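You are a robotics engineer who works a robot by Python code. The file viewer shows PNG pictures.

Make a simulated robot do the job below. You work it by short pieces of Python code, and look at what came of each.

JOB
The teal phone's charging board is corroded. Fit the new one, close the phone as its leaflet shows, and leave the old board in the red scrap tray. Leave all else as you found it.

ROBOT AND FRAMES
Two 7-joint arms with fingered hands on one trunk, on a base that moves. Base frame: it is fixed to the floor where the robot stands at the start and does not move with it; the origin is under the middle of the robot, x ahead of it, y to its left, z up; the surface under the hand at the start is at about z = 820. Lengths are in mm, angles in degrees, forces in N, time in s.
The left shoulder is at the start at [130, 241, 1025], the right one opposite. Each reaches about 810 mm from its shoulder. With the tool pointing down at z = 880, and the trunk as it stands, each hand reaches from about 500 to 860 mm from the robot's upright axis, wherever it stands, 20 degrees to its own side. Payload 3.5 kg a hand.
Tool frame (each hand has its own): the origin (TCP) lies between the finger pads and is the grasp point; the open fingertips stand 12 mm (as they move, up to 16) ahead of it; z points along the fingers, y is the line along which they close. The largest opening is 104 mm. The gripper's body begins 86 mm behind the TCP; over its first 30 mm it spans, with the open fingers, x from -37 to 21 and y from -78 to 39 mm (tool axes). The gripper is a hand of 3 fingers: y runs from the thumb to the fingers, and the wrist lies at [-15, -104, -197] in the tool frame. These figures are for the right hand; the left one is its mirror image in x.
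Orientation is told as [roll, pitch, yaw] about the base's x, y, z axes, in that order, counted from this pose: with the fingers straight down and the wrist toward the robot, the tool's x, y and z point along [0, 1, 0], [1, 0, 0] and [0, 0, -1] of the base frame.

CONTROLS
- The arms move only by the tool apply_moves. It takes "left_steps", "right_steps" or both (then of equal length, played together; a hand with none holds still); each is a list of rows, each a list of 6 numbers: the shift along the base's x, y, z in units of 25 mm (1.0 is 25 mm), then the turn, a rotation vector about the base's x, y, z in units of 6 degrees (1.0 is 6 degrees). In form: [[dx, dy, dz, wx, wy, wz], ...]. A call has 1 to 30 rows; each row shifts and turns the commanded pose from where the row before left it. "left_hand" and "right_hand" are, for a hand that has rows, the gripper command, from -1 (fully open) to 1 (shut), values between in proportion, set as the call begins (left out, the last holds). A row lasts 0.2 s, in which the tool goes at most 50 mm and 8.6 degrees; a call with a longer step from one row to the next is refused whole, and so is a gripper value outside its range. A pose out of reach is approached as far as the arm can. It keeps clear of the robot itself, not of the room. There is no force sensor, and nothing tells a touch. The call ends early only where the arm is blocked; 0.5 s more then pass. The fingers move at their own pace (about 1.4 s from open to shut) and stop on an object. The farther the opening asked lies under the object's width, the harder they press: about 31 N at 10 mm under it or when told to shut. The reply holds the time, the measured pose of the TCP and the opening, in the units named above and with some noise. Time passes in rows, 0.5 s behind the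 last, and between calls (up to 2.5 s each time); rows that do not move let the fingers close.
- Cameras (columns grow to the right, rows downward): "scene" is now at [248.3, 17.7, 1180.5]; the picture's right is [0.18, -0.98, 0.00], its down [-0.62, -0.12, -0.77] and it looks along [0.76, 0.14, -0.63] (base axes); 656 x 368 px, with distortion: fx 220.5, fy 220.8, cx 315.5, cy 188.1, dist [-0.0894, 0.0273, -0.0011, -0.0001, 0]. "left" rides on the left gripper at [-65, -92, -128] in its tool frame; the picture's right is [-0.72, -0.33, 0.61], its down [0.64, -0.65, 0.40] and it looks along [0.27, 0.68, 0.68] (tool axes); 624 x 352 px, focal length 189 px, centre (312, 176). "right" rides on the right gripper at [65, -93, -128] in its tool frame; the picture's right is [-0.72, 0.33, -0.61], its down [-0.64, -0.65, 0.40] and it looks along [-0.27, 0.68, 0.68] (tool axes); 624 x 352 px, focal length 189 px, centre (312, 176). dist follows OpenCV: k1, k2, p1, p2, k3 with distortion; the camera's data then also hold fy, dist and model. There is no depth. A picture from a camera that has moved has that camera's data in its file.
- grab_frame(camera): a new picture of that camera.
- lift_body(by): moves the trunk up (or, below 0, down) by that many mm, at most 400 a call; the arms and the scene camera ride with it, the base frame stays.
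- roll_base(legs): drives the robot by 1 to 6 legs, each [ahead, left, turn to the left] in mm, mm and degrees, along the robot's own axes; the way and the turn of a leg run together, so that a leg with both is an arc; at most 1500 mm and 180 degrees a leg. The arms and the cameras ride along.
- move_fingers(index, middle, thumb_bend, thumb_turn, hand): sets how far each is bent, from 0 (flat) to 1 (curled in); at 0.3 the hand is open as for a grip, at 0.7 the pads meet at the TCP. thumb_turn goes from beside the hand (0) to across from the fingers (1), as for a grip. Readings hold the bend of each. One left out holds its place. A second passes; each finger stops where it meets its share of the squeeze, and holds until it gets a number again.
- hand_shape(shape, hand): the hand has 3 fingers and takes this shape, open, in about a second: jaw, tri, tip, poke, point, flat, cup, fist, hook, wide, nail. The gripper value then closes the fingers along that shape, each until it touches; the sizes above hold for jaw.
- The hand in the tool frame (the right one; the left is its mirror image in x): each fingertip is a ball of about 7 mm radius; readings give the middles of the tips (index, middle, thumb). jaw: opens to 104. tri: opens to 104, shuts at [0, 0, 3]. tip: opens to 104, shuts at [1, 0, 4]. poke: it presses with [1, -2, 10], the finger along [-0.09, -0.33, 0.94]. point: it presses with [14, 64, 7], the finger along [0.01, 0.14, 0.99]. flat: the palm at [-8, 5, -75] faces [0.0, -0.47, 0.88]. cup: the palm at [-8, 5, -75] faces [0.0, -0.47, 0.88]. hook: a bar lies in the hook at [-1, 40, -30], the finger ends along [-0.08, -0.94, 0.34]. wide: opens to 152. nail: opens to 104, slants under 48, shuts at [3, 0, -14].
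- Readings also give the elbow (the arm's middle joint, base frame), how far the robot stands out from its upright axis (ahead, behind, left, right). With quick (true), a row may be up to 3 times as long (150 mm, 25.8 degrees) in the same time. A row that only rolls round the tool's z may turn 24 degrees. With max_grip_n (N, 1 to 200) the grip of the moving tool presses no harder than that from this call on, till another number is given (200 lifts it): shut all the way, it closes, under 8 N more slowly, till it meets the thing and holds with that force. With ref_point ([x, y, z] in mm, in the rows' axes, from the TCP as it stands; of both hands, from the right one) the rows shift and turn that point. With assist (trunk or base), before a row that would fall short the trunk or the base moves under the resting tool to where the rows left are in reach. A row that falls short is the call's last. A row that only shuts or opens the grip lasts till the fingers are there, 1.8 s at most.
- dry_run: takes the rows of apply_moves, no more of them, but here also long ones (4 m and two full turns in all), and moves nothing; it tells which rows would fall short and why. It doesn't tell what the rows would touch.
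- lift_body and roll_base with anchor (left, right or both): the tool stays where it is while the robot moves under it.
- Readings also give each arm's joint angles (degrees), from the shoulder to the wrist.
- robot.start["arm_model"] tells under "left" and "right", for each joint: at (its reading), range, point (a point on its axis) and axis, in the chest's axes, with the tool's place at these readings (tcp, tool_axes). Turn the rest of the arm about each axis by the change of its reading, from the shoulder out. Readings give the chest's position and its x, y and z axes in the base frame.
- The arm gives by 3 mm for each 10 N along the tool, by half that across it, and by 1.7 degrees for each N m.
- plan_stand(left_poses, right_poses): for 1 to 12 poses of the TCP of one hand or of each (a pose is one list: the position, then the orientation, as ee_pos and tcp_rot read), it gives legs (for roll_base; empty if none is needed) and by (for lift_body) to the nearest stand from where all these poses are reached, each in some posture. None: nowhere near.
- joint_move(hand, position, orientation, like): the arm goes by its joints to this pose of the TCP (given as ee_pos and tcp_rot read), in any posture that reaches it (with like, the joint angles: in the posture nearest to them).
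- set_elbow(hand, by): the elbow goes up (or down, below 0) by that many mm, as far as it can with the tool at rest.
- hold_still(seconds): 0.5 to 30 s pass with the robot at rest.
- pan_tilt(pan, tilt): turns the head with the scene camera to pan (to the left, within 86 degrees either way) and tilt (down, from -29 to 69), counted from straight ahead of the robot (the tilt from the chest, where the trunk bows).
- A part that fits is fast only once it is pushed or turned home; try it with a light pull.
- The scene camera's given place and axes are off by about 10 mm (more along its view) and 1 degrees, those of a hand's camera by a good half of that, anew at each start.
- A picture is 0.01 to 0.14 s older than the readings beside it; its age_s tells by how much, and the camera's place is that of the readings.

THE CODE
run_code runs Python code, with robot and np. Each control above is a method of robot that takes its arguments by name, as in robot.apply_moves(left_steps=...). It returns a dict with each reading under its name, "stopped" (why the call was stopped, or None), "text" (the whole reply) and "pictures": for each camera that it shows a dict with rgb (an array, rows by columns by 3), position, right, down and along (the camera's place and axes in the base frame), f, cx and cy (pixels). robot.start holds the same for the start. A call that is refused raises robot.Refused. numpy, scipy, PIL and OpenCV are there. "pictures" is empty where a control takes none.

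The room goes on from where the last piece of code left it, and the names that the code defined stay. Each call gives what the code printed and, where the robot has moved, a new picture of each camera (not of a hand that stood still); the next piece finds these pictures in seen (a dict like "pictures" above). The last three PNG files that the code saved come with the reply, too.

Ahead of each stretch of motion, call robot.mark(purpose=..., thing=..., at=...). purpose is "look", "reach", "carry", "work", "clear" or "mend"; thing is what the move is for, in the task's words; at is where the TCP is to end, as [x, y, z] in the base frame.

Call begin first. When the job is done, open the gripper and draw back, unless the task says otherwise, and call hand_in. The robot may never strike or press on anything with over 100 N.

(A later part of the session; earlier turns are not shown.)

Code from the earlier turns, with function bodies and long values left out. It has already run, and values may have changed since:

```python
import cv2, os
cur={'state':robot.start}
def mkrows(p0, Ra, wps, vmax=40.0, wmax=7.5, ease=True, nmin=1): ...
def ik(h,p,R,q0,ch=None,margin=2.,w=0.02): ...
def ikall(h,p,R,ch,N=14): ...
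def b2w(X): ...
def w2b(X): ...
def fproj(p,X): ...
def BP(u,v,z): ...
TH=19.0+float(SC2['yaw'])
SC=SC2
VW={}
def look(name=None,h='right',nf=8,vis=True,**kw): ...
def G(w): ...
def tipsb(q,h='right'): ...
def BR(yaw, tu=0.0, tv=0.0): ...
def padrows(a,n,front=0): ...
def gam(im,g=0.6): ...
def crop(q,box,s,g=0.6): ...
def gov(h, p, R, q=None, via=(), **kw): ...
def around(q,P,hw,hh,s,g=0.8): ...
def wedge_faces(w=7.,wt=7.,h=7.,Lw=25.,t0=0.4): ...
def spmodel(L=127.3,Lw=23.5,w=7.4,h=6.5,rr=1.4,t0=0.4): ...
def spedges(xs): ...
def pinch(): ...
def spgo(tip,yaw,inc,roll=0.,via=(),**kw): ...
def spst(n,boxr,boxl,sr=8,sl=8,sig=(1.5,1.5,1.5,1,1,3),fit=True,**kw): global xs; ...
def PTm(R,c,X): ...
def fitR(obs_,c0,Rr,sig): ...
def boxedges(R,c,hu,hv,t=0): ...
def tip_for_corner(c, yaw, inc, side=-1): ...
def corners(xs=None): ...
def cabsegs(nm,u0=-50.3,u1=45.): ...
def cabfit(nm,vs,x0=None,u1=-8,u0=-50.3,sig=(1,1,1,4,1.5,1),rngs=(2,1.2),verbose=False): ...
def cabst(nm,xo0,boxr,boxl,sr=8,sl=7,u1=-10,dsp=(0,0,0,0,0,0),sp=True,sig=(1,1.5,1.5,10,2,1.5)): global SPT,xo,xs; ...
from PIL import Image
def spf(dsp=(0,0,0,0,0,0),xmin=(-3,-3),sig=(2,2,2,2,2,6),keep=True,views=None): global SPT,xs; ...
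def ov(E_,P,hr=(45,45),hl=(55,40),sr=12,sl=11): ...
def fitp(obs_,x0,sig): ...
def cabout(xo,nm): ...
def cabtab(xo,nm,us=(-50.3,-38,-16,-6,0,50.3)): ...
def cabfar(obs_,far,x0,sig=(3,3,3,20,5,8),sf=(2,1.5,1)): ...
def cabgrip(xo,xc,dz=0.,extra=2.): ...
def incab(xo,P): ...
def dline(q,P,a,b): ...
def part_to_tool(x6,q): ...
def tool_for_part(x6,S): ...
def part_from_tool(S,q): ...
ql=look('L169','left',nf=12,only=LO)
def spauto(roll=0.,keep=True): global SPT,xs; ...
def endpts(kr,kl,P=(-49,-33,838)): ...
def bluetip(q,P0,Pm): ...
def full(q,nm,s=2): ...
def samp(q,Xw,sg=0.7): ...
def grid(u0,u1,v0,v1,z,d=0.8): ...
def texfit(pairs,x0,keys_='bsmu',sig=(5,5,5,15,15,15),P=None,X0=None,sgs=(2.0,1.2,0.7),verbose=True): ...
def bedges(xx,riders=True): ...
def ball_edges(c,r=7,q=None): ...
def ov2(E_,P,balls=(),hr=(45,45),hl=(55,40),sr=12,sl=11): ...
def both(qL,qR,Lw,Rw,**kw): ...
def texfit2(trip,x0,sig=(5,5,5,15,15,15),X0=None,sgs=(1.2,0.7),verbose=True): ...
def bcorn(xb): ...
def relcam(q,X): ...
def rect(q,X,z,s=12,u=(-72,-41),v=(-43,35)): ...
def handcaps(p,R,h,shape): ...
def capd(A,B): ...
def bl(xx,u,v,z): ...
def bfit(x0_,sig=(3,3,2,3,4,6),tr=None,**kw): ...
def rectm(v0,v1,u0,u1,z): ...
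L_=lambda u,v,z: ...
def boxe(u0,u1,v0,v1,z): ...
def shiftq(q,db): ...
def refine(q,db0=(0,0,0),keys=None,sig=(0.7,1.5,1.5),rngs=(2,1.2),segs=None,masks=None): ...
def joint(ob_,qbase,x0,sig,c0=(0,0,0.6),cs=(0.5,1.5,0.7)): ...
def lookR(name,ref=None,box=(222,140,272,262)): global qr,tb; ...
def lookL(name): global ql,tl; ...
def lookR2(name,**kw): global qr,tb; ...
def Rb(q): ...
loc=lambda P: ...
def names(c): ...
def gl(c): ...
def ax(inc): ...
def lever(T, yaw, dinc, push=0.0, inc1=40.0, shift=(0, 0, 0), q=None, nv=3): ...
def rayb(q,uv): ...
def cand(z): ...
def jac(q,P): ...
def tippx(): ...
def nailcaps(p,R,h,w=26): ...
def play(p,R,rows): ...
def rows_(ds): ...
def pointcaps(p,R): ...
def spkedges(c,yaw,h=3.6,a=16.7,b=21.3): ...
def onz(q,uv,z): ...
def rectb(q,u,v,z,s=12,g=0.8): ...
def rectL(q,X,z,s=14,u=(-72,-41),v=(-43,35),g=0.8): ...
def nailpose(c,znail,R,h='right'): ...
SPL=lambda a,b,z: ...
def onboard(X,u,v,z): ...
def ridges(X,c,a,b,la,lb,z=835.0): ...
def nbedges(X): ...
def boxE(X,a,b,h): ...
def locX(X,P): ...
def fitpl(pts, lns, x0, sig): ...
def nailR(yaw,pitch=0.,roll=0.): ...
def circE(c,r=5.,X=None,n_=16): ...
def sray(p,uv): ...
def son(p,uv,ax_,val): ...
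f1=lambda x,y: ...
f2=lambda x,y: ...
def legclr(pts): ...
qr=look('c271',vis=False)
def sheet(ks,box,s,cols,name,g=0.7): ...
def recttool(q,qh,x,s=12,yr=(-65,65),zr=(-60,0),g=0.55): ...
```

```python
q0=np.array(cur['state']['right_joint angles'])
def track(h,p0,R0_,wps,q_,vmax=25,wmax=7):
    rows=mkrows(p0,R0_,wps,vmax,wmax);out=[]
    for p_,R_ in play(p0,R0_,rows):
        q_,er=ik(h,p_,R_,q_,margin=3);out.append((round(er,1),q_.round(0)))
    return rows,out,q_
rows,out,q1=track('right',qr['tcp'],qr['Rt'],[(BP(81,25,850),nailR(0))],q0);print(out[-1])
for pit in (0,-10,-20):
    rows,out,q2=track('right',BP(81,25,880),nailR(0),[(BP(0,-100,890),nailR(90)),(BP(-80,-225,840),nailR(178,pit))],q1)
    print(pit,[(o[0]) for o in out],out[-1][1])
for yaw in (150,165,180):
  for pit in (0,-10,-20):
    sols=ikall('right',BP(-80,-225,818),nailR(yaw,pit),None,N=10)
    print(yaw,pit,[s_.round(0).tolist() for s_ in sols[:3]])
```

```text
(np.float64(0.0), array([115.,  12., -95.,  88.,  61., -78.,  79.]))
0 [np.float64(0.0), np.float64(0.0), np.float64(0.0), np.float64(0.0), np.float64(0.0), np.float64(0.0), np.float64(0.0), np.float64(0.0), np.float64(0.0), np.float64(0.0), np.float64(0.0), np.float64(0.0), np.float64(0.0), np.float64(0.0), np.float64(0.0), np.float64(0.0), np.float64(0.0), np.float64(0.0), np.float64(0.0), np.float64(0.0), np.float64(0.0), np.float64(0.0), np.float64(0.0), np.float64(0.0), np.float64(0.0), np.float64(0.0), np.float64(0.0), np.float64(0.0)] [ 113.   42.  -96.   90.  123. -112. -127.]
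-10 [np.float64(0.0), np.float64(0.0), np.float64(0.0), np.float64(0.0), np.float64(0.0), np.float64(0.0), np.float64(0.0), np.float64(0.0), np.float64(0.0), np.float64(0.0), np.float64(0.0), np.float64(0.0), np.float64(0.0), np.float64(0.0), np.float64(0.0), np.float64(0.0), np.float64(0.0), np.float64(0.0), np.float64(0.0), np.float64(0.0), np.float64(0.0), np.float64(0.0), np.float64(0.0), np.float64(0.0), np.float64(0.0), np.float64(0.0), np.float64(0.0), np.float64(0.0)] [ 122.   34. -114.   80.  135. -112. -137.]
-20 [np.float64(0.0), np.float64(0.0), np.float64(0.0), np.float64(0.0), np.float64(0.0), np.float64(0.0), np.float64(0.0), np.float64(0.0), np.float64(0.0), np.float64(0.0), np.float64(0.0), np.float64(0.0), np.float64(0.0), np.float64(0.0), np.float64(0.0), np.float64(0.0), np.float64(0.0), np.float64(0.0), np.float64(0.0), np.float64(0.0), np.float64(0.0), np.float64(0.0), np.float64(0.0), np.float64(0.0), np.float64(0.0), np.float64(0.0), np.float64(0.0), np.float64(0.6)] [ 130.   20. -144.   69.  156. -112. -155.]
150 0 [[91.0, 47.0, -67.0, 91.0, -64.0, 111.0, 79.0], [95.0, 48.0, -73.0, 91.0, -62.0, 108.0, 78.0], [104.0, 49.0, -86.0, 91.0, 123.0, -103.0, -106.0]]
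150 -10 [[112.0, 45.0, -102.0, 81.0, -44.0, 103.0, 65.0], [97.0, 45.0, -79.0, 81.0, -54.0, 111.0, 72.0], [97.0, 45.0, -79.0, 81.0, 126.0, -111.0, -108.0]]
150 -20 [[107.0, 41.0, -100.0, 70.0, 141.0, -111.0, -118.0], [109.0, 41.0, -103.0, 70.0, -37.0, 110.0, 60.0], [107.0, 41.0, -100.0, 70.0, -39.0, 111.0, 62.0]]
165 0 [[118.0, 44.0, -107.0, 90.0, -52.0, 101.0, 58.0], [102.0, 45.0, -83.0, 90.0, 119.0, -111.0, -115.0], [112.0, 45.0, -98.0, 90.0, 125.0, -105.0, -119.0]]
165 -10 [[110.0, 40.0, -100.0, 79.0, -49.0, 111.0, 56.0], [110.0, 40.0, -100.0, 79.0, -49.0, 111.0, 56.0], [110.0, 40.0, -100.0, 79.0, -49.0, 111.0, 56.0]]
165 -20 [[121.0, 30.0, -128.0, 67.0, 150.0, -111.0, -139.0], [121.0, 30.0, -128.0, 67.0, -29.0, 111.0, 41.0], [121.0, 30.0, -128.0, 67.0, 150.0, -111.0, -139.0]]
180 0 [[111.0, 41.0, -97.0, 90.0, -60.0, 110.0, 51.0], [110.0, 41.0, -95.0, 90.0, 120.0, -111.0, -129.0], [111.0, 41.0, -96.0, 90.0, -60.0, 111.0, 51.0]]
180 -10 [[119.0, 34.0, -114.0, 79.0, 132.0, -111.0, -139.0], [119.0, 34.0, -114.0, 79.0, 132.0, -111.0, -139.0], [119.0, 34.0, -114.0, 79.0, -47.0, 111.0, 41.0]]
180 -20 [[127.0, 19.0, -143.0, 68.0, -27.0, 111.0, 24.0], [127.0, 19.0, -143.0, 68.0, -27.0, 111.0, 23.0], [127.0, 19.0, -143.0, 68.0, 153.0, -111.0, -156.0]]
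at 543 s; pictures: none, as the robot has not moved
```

```python
def gridim(q,u,v,z,s=6,g=0.8,st=10):
    im=np.ascontiguousarray(rectb(q,u,v,z,s,g))
    for uu in range(int(np.ceil(u[0]/st))*st,int(u[1])+1,st): y=int((u[1]-uu)*s);cv2.line(im,(0,y),(8,y),(0,255,255),1);cv2.putText(im,str(uu),(9,y+4),0,0.4,(255,255,0),1)
    for vv in range(int(np.ceil(v[0]/st))*st,int(v[1])+1,st):
        x=int((v[1]-vv)*s);cv2.line(im,(x,0),(x,8),(0,255,255),1);cv2.putText(im,str(vv),(x-12,20),0,0.4,(255,255,0),1)
        for uu in range(int(np.ceil(u[0]/st))*st,int(u[1])+1,st): cv2.circle(im,(x,int((u[1]-uu)*s)),1,(0,255,255),-1)
    return im
Image.fromarray(np.vstack([gridim(VW[k],(-110,-30),(-320,-140),830,7) for k in ('c116','c117','c231')])).save('a.png')
Image.fromarray(gridim(VW['L270'],(-80,100),(-70,110),840,7)).save('b.png')
print({k:np.round(v,1) for k,v in SC.items()})
```

```text
{'yaw': np.float64(0.0), 'zs': np.float64(832.7), 'mat': array([-109.1,  208.5, -411.3,  -74.3,  823.6]), 'plate': array([-81.8, 102.5, -53.1,  43.5, 829.7]), 'cover': array([-73.1,  94.2, -44. ,  35.9, 842. ]), 'A': array([ 138.5,  196. , -241.9,  -94.4]), 'B': array([  54.6,  106.5, -143.2, -100.7]), 'C': array([  56.8,   96.4, -252.1, -200.4]), 'D': array([  -3.1,   20.8, -147. , -100.8]), 'E': array([ -49.1,  -33.2, -146.9, -100.9]), 'F': array([  68.6,   92.5, -336.2, -314.9]), 'G': array([ -83.2,  -59.4, -394.2, -369.4]), 'H': array([ -17. ,   34.3, -389.7, -374. ]), 'I': array([   2.8,   14.6, -203.8, -188.6]), 'J': array([ -45.9,  -36.5, -199.8, -188.6]), 'K': array([ -45.,  -36., -240., -232.]), 'L1': array([ -91.8,  -82.5, -102.3,  -93.4]), 'L2': array([ -91.1,  -83.1, -137.8, -130.1])}
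at 543 s; pictures: a.png, b.png
```

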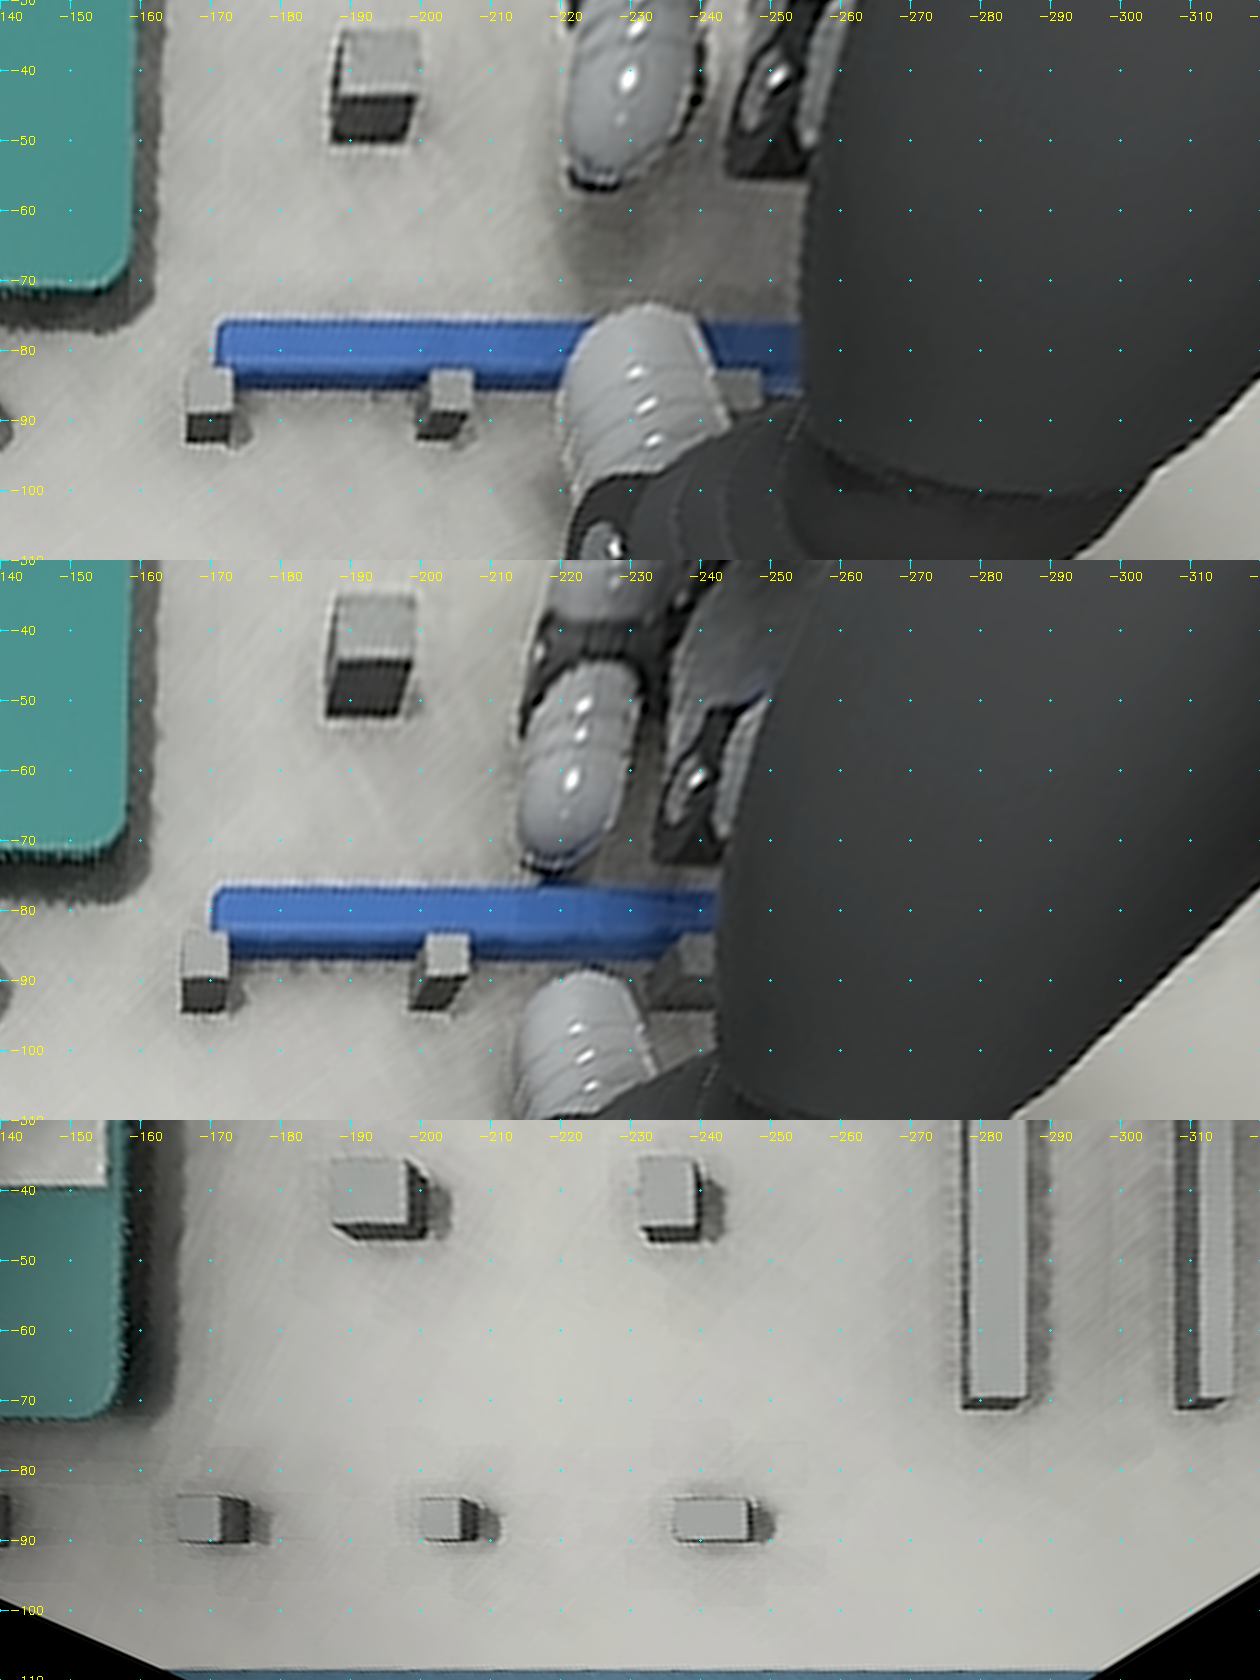

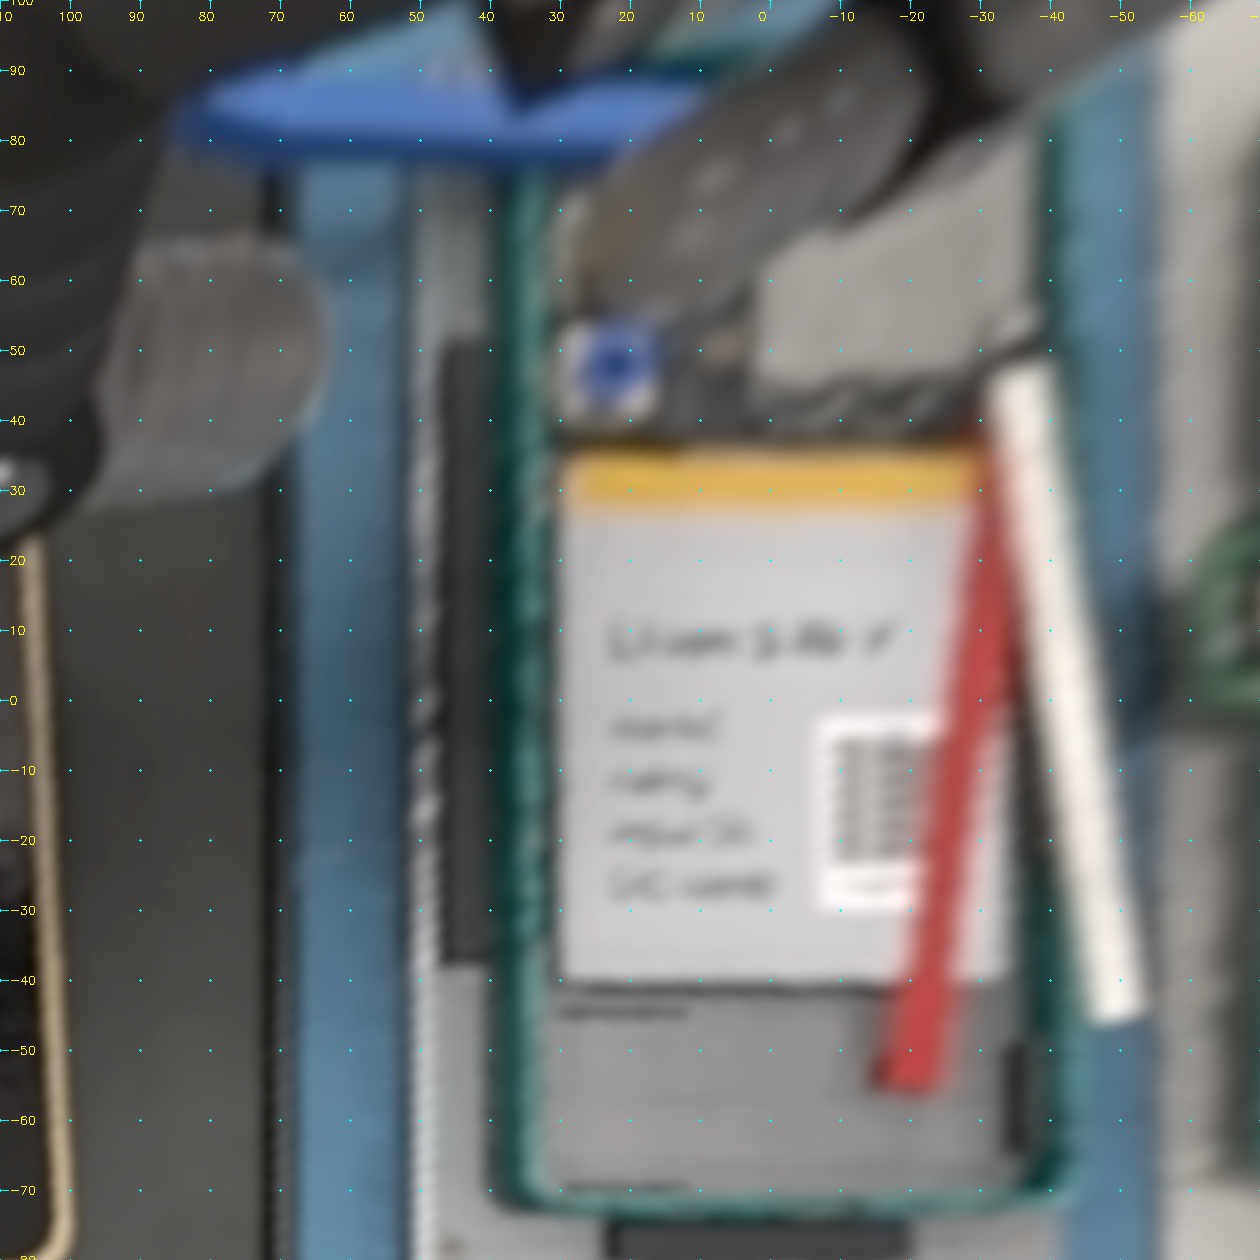

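```python
robot.mark(purpose='reach',thing='spudger',at=[float(v) for v in BP(81,28,836)])
r=gov('right',BP(108,-120,850),nailR(-20),q=qr,via=[(BP(125,-220,872),nailR(-35,-3))],vmax=35,wmax=7,hand=G(19))
qr=look('c272',nf=16);tb=tipsb(qr)
Image.fromarray(gridim(qr,(-80,100),(-70,50),838,8)).save('a.png')
Image.fromarray(gridim(qr,(20,100),(-55,10),838,18,st=5)).save('b.png')
```

```text
t 545.1 [ 109.11 -120.09  848.9 ] [0.0, -0.1, -0.9] w 19.5 [[3.1, 16.9, -14.2], [-8.4, -3.7, -48.0], [3.2, -18.3, -14.6]] [0.72, 0.93, 0.5, 1.0]
   lines 113 patches [] ph [0.05 0.35 0.  ] sd [0.2  0.08 0.11]
look c272 tcp(b) [ 107.03 -121.47  850.51] rpy [ -0.01   0.01 -20.08] | cam [ 106.6  -120.1   850.13] | read [ 109.11 -120.09  848.9 ] d [ 0.86 -1.21  0.41  0.    0.02  0.04]
at 545 s; pictures: scene, right, a.png, b.png
```

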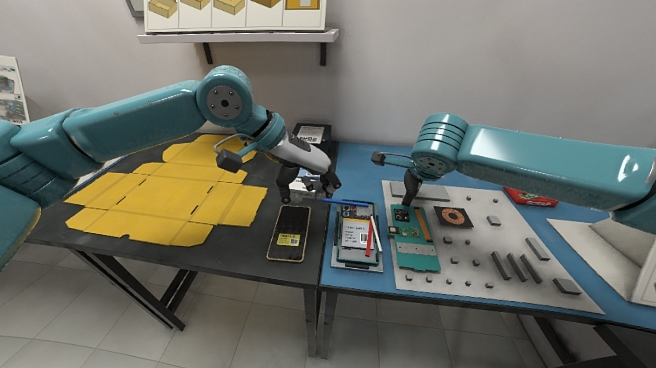

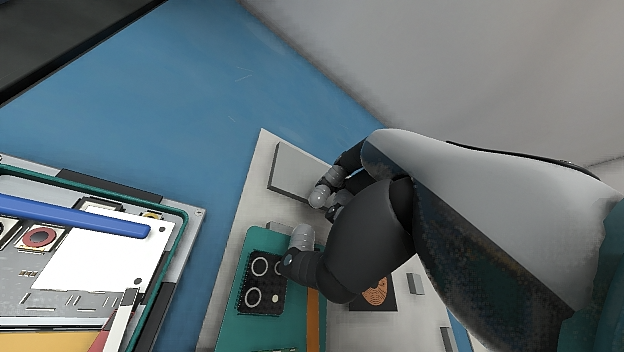

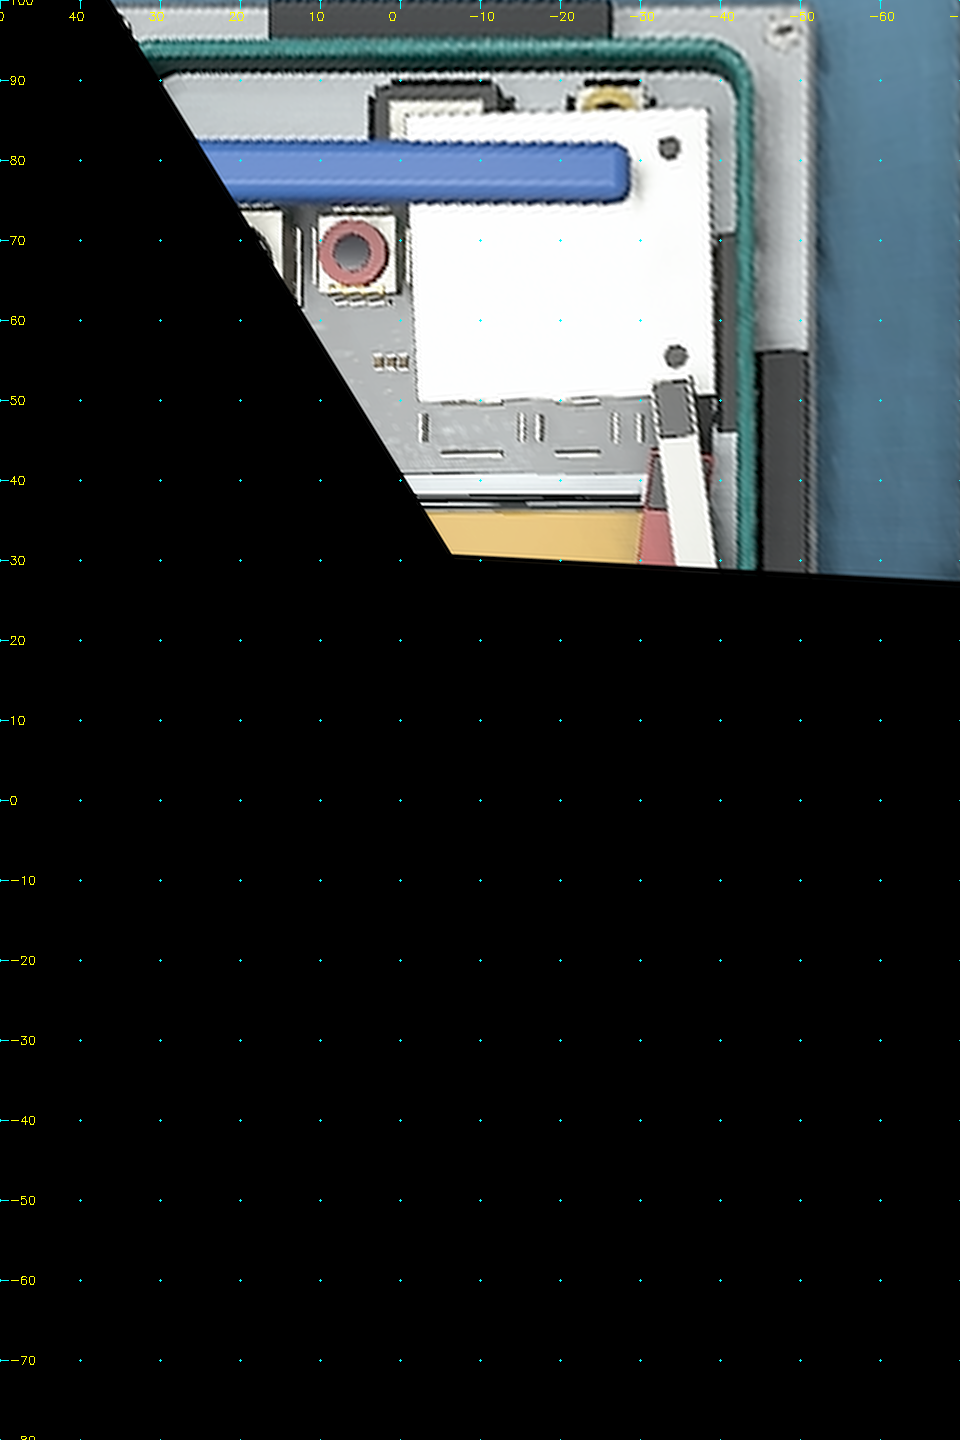

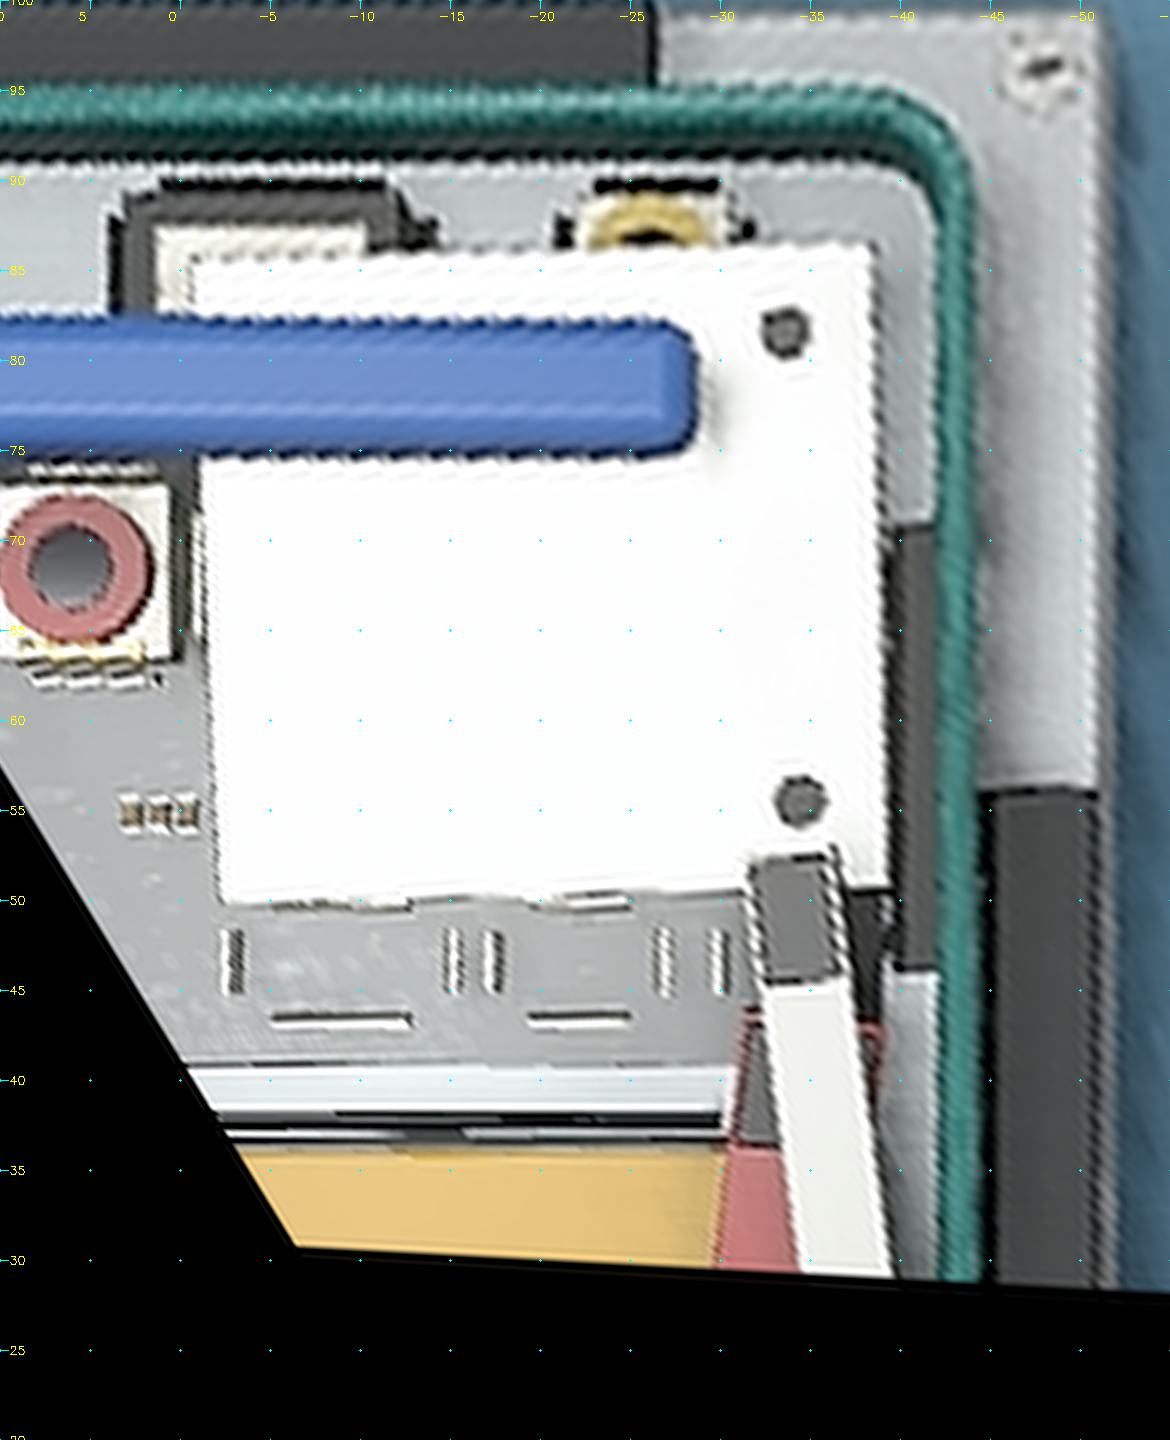

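```python
print(w2b(qr['position']))
bx=(20,100,-55,10)
def g2w(q,x,y,u,v,z,s,zz):
    P=np.array([u[1]-y/s,v[1]-x/s,z]);o=w2b(q['position']);return o+(P-o)*(zz-o[2])/(z-o[2])
print('sp',g2w(qr,690,385,(20,100),(-55,10),838,18,843),g2w(qr,0,385,(20,100),(-55,10),838,18,844))
Rr=nailR(0.5,-2);pr_=nailpose((77.8,24),853,Rr)
Lw=[(BP(-15,200,935),BR(-70))]
Rw=[(BP(95,-60,858),nailR(-12,-1)),(pr_,Rr)]
a=mkrows(ql['tcp'],ql['Rt'],Lw,30,7);b=mkrows(qr['tcp'],qr['Rt'],Rw,25,7);nn=max(len(a),len(b))
print([capd(nailcaps(*A_,'left',26),nailcaps(*B_,'right',19))[0] for A_,B_ in zip(play(ql['tcp'],ql['Rt'],padrows(a,nn)),play(qr['tcp'],qr['Rt'],padrows(b,nn)))])
```

```text
[ 51.23 -38.2  976.21]
sp [ 77.62 -28.69 843.  ] [ 77.42   7.91 844.  ]
[np.float64(34.8), np.float64(35.9), np.float64(39.4), np.float64(44.5), np.float64(51.8), np.float64(47.0), np.float64(33.2), np.float64(28.2)]
at 545 s; pictures: none, as the robot has not moved
```

```python
r=both(ql,qr,Lw,Rw,vL=30,vR=25,mark=('reach','spudger','right'))
qr=look('c273',nf=12);tb=tipsb(qr);lookL('L273');print(tb)
Image.fromarray(gridim(qr,(20,120),(-60,110),844,9)).save('a.png')
Image.fromarray(crop(ql,(200,60,440,260),5,0.8)).save('l.png')
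```

```text
t 546.9 stopped None
  left [569.7, 355.7, 933.5] [0.0, 0.3, -51.0] w 25.5 nail q [114.0, 57.2, -77.3, 108.4, 108.5, -70.3, -15.5]
  right [717.1, 216.7, 845.1] [0.1, -1.9, 19.8] w 19.5 nail q [115.1, 12.8, -96.4, 91.0, 58.6, -76.4, 81.2]
   lines 61 patches ['tph_fr', 'tph_fl', 'byel'] ph [0.53 0.35 0.01] sd [0.17 0.13 0.1 ]
look c273 tcp(b) [ 79.15  21.97 845.85] rpy [ 0.15 -1.81  0.51] | cam [ 79.26  22.97 846.17] | read [ 78.75  21.97 845.1 ] d [ 0.17 -0.88 -0.39 -0.04 -0.03 -0.01]
   lines 58 patches ['lab', 'lab2', 'scrNL', 'scrNR', 'bmod', 'binp'] ph [ 0.3  -0.07  0.13] sd [0.32 0.55 0.61]
look L273 tcp(b) [-14.98 199.12 934.03] rpy [ -0.01   0.39 -70.21] | cam [-15.84 202.01 934.43] | read [-14.58 201.79 933.5 ] d [ 1.72 -2.41 -0.44 -0.02 -0.02  0.01]
[[ 95.56  25.18 860.58]
 [ 74.01  13.4  893.68]
 [ 60.37  24.96 859.87]]
at 547 s; pictures: scene, right, left, a.png, l.png
```

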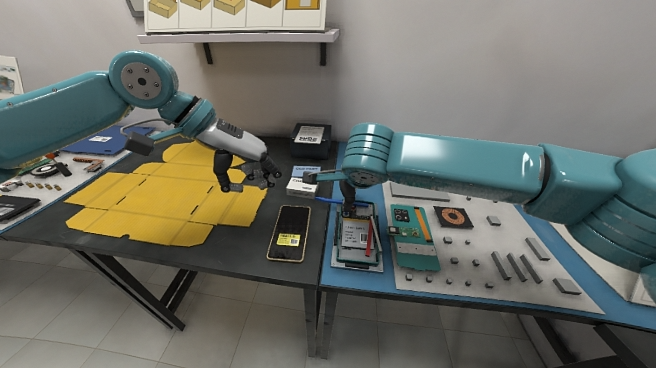

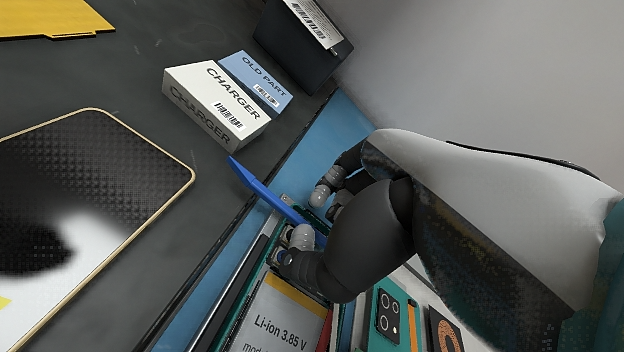

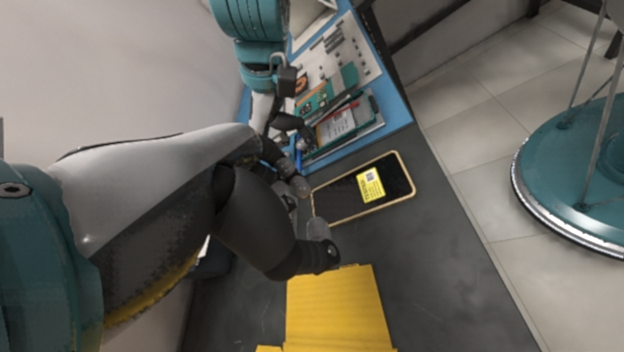

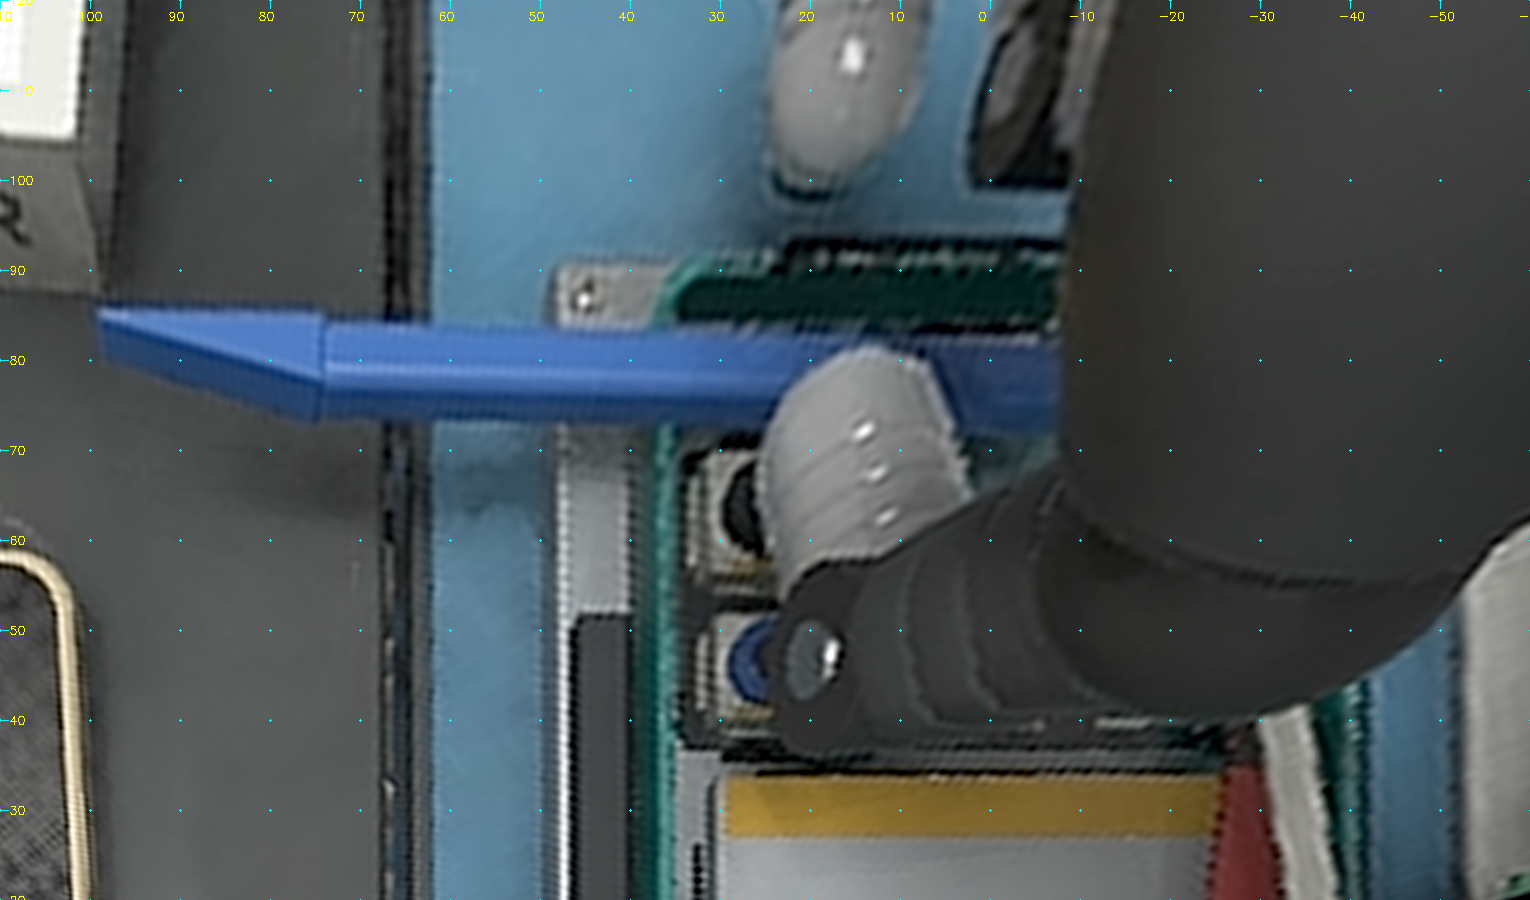

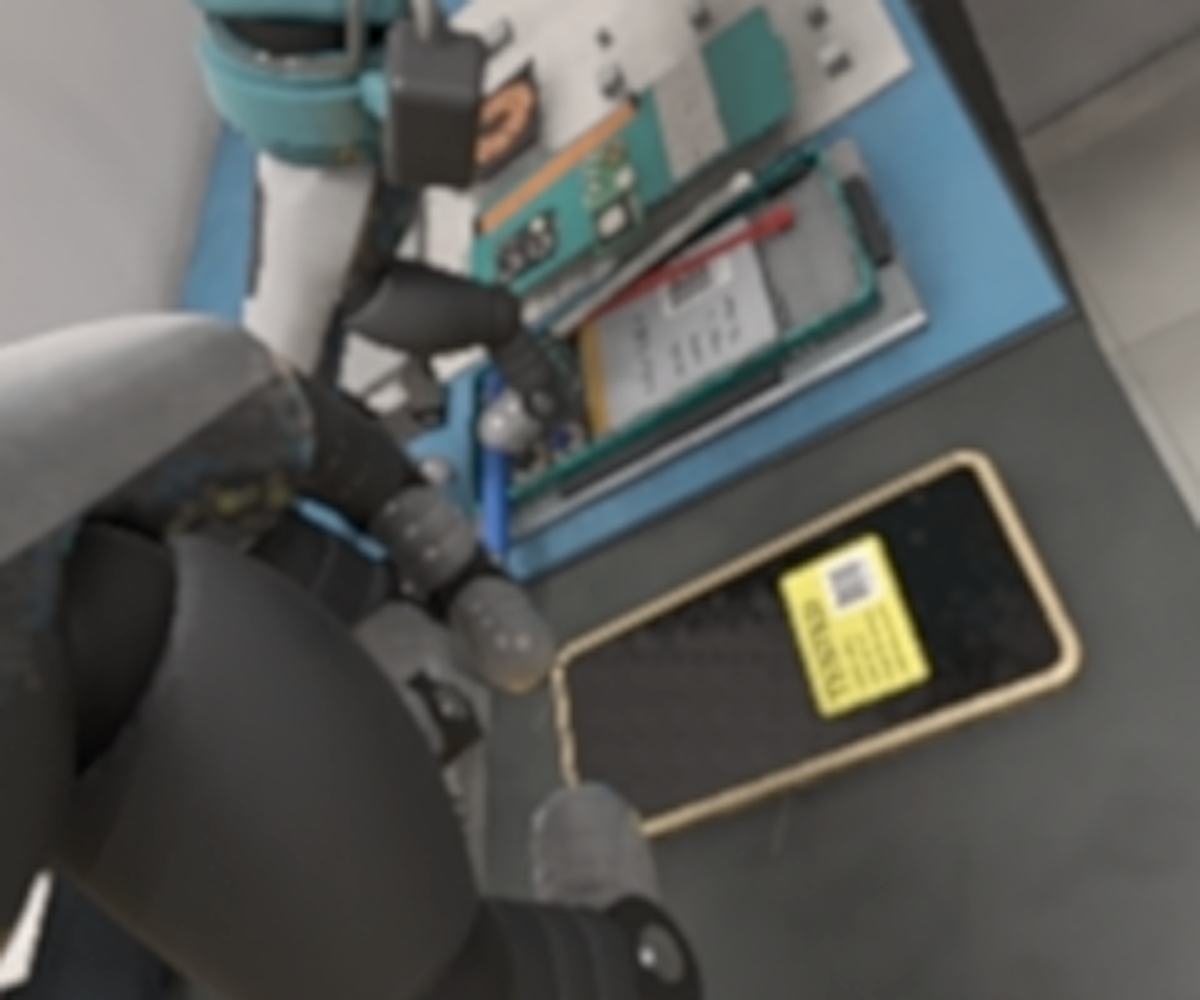

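```python
cands=[]
P=b2w(np.array([[-80,-287,827.]]))
for k,q in VW.items():
    if 'position' not in q or 'state' not in q or q['state']['time_s']>226: continue
    try:
        uv=fproj(q,P)[0];d=(P[0]-q['position'])
        if d@q['along']>0 and 5<uv[0]<619 and 5<uv[1]<347: cands.append((round(np.linalg.norm(d)),k,uv.round(0).tolist()))
    except Exception as e: pass
print(sorted(cands)[:25])
Image.fromarray(around(qr,(80,80,845),35,35,14)[0]).save('a.png')
```

```text
[(186, 'c117v', [362.0, 259.0]), (187, 'c117', [363.0, 258.0]), (200, 'c116', [347.0, 264.0]), (226, 'c45', [29.0, 192.0]), (227, 'c44', [30.0, 192.0]), (296, 'l16', [323.0, 82.0]), (304, 'l15', [325.0, 86.0]), (389, 'c110', [455.0, 341.0]), (390, 'c112', [459.0, 342.0]), (403, 'l8', [241.0, 125.0]), (405, 'l10', [245.0, 122.0]), (405, 'l6', [241.0, 128.0]), (405, 'l7', [240.0, 125.0]), (406, 'l9', [245.0, 121.0]), (408, 'l5', [241.0, 130.0]), (410, 'l12', [313.0, 51.0]), (410, 'l14', [315.0, 52.0]), (411, 'l13', [315.0, 52.0]), (416, 'l11', [322.0, 64.0]), (428, 'l3', [272.0, 92.0]), (428, 'l4', [270.0, 92.0]), (430, 'l2', [271.0, 93.0]), (442, 'l1', [276.0, 103.0]), (460, 'L61', [308.0, 141.0]), (487, 'L50', [340.0, 76.0])]
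at 547 s; pictures: a.png
```

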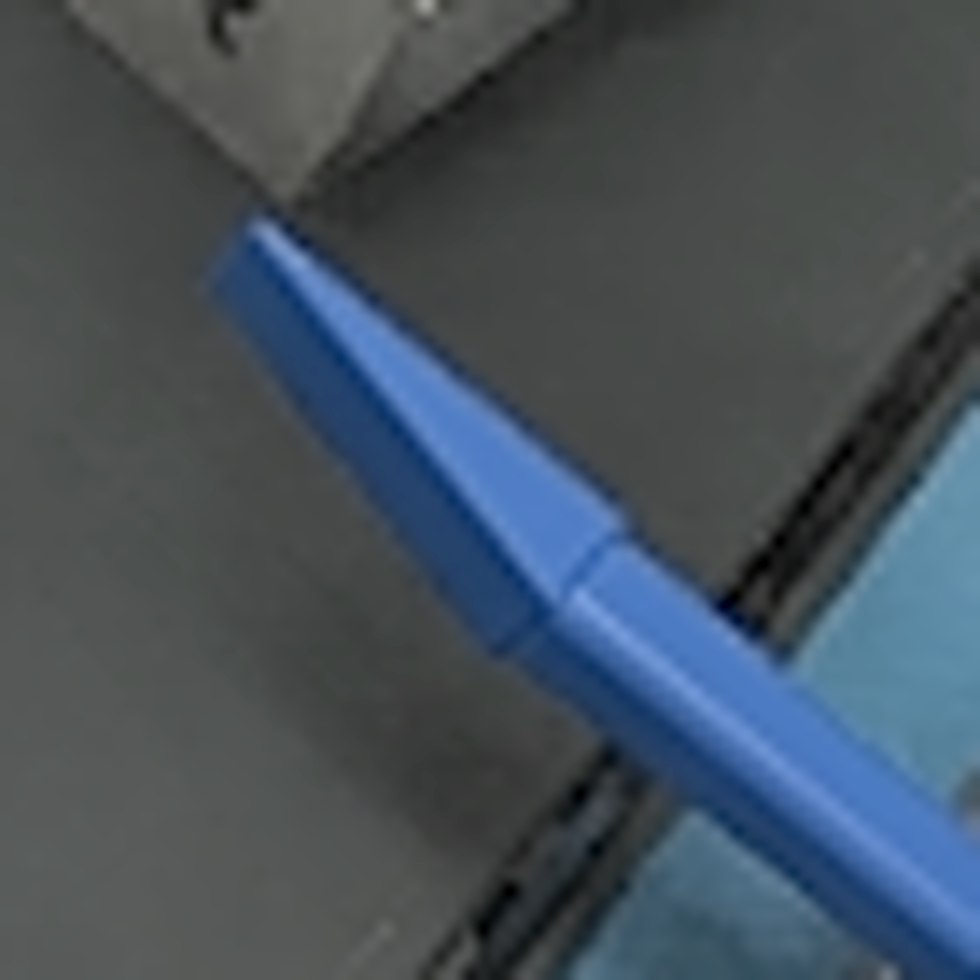

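```python
Image.fromarray(crop(VW['c44'],(0,150,130,290),8,0.8)).save('a.png')
ims=[cv2.resize(around(VW[k],P_,45,45,8)[0],(720,720)) for k,P_ in (('c119',(-23,-30,853)),('c120',(-23,-30,843)),('c118',(-80,-200,846)),('c122',(-23,-30,843)))]
Image.fromarray(np.vstack([np.hstack(ims[:2]),np.hstack(ims[2:])])).save('b.png')
```

```text
at 547 s; pictures: a.png, b.png
```

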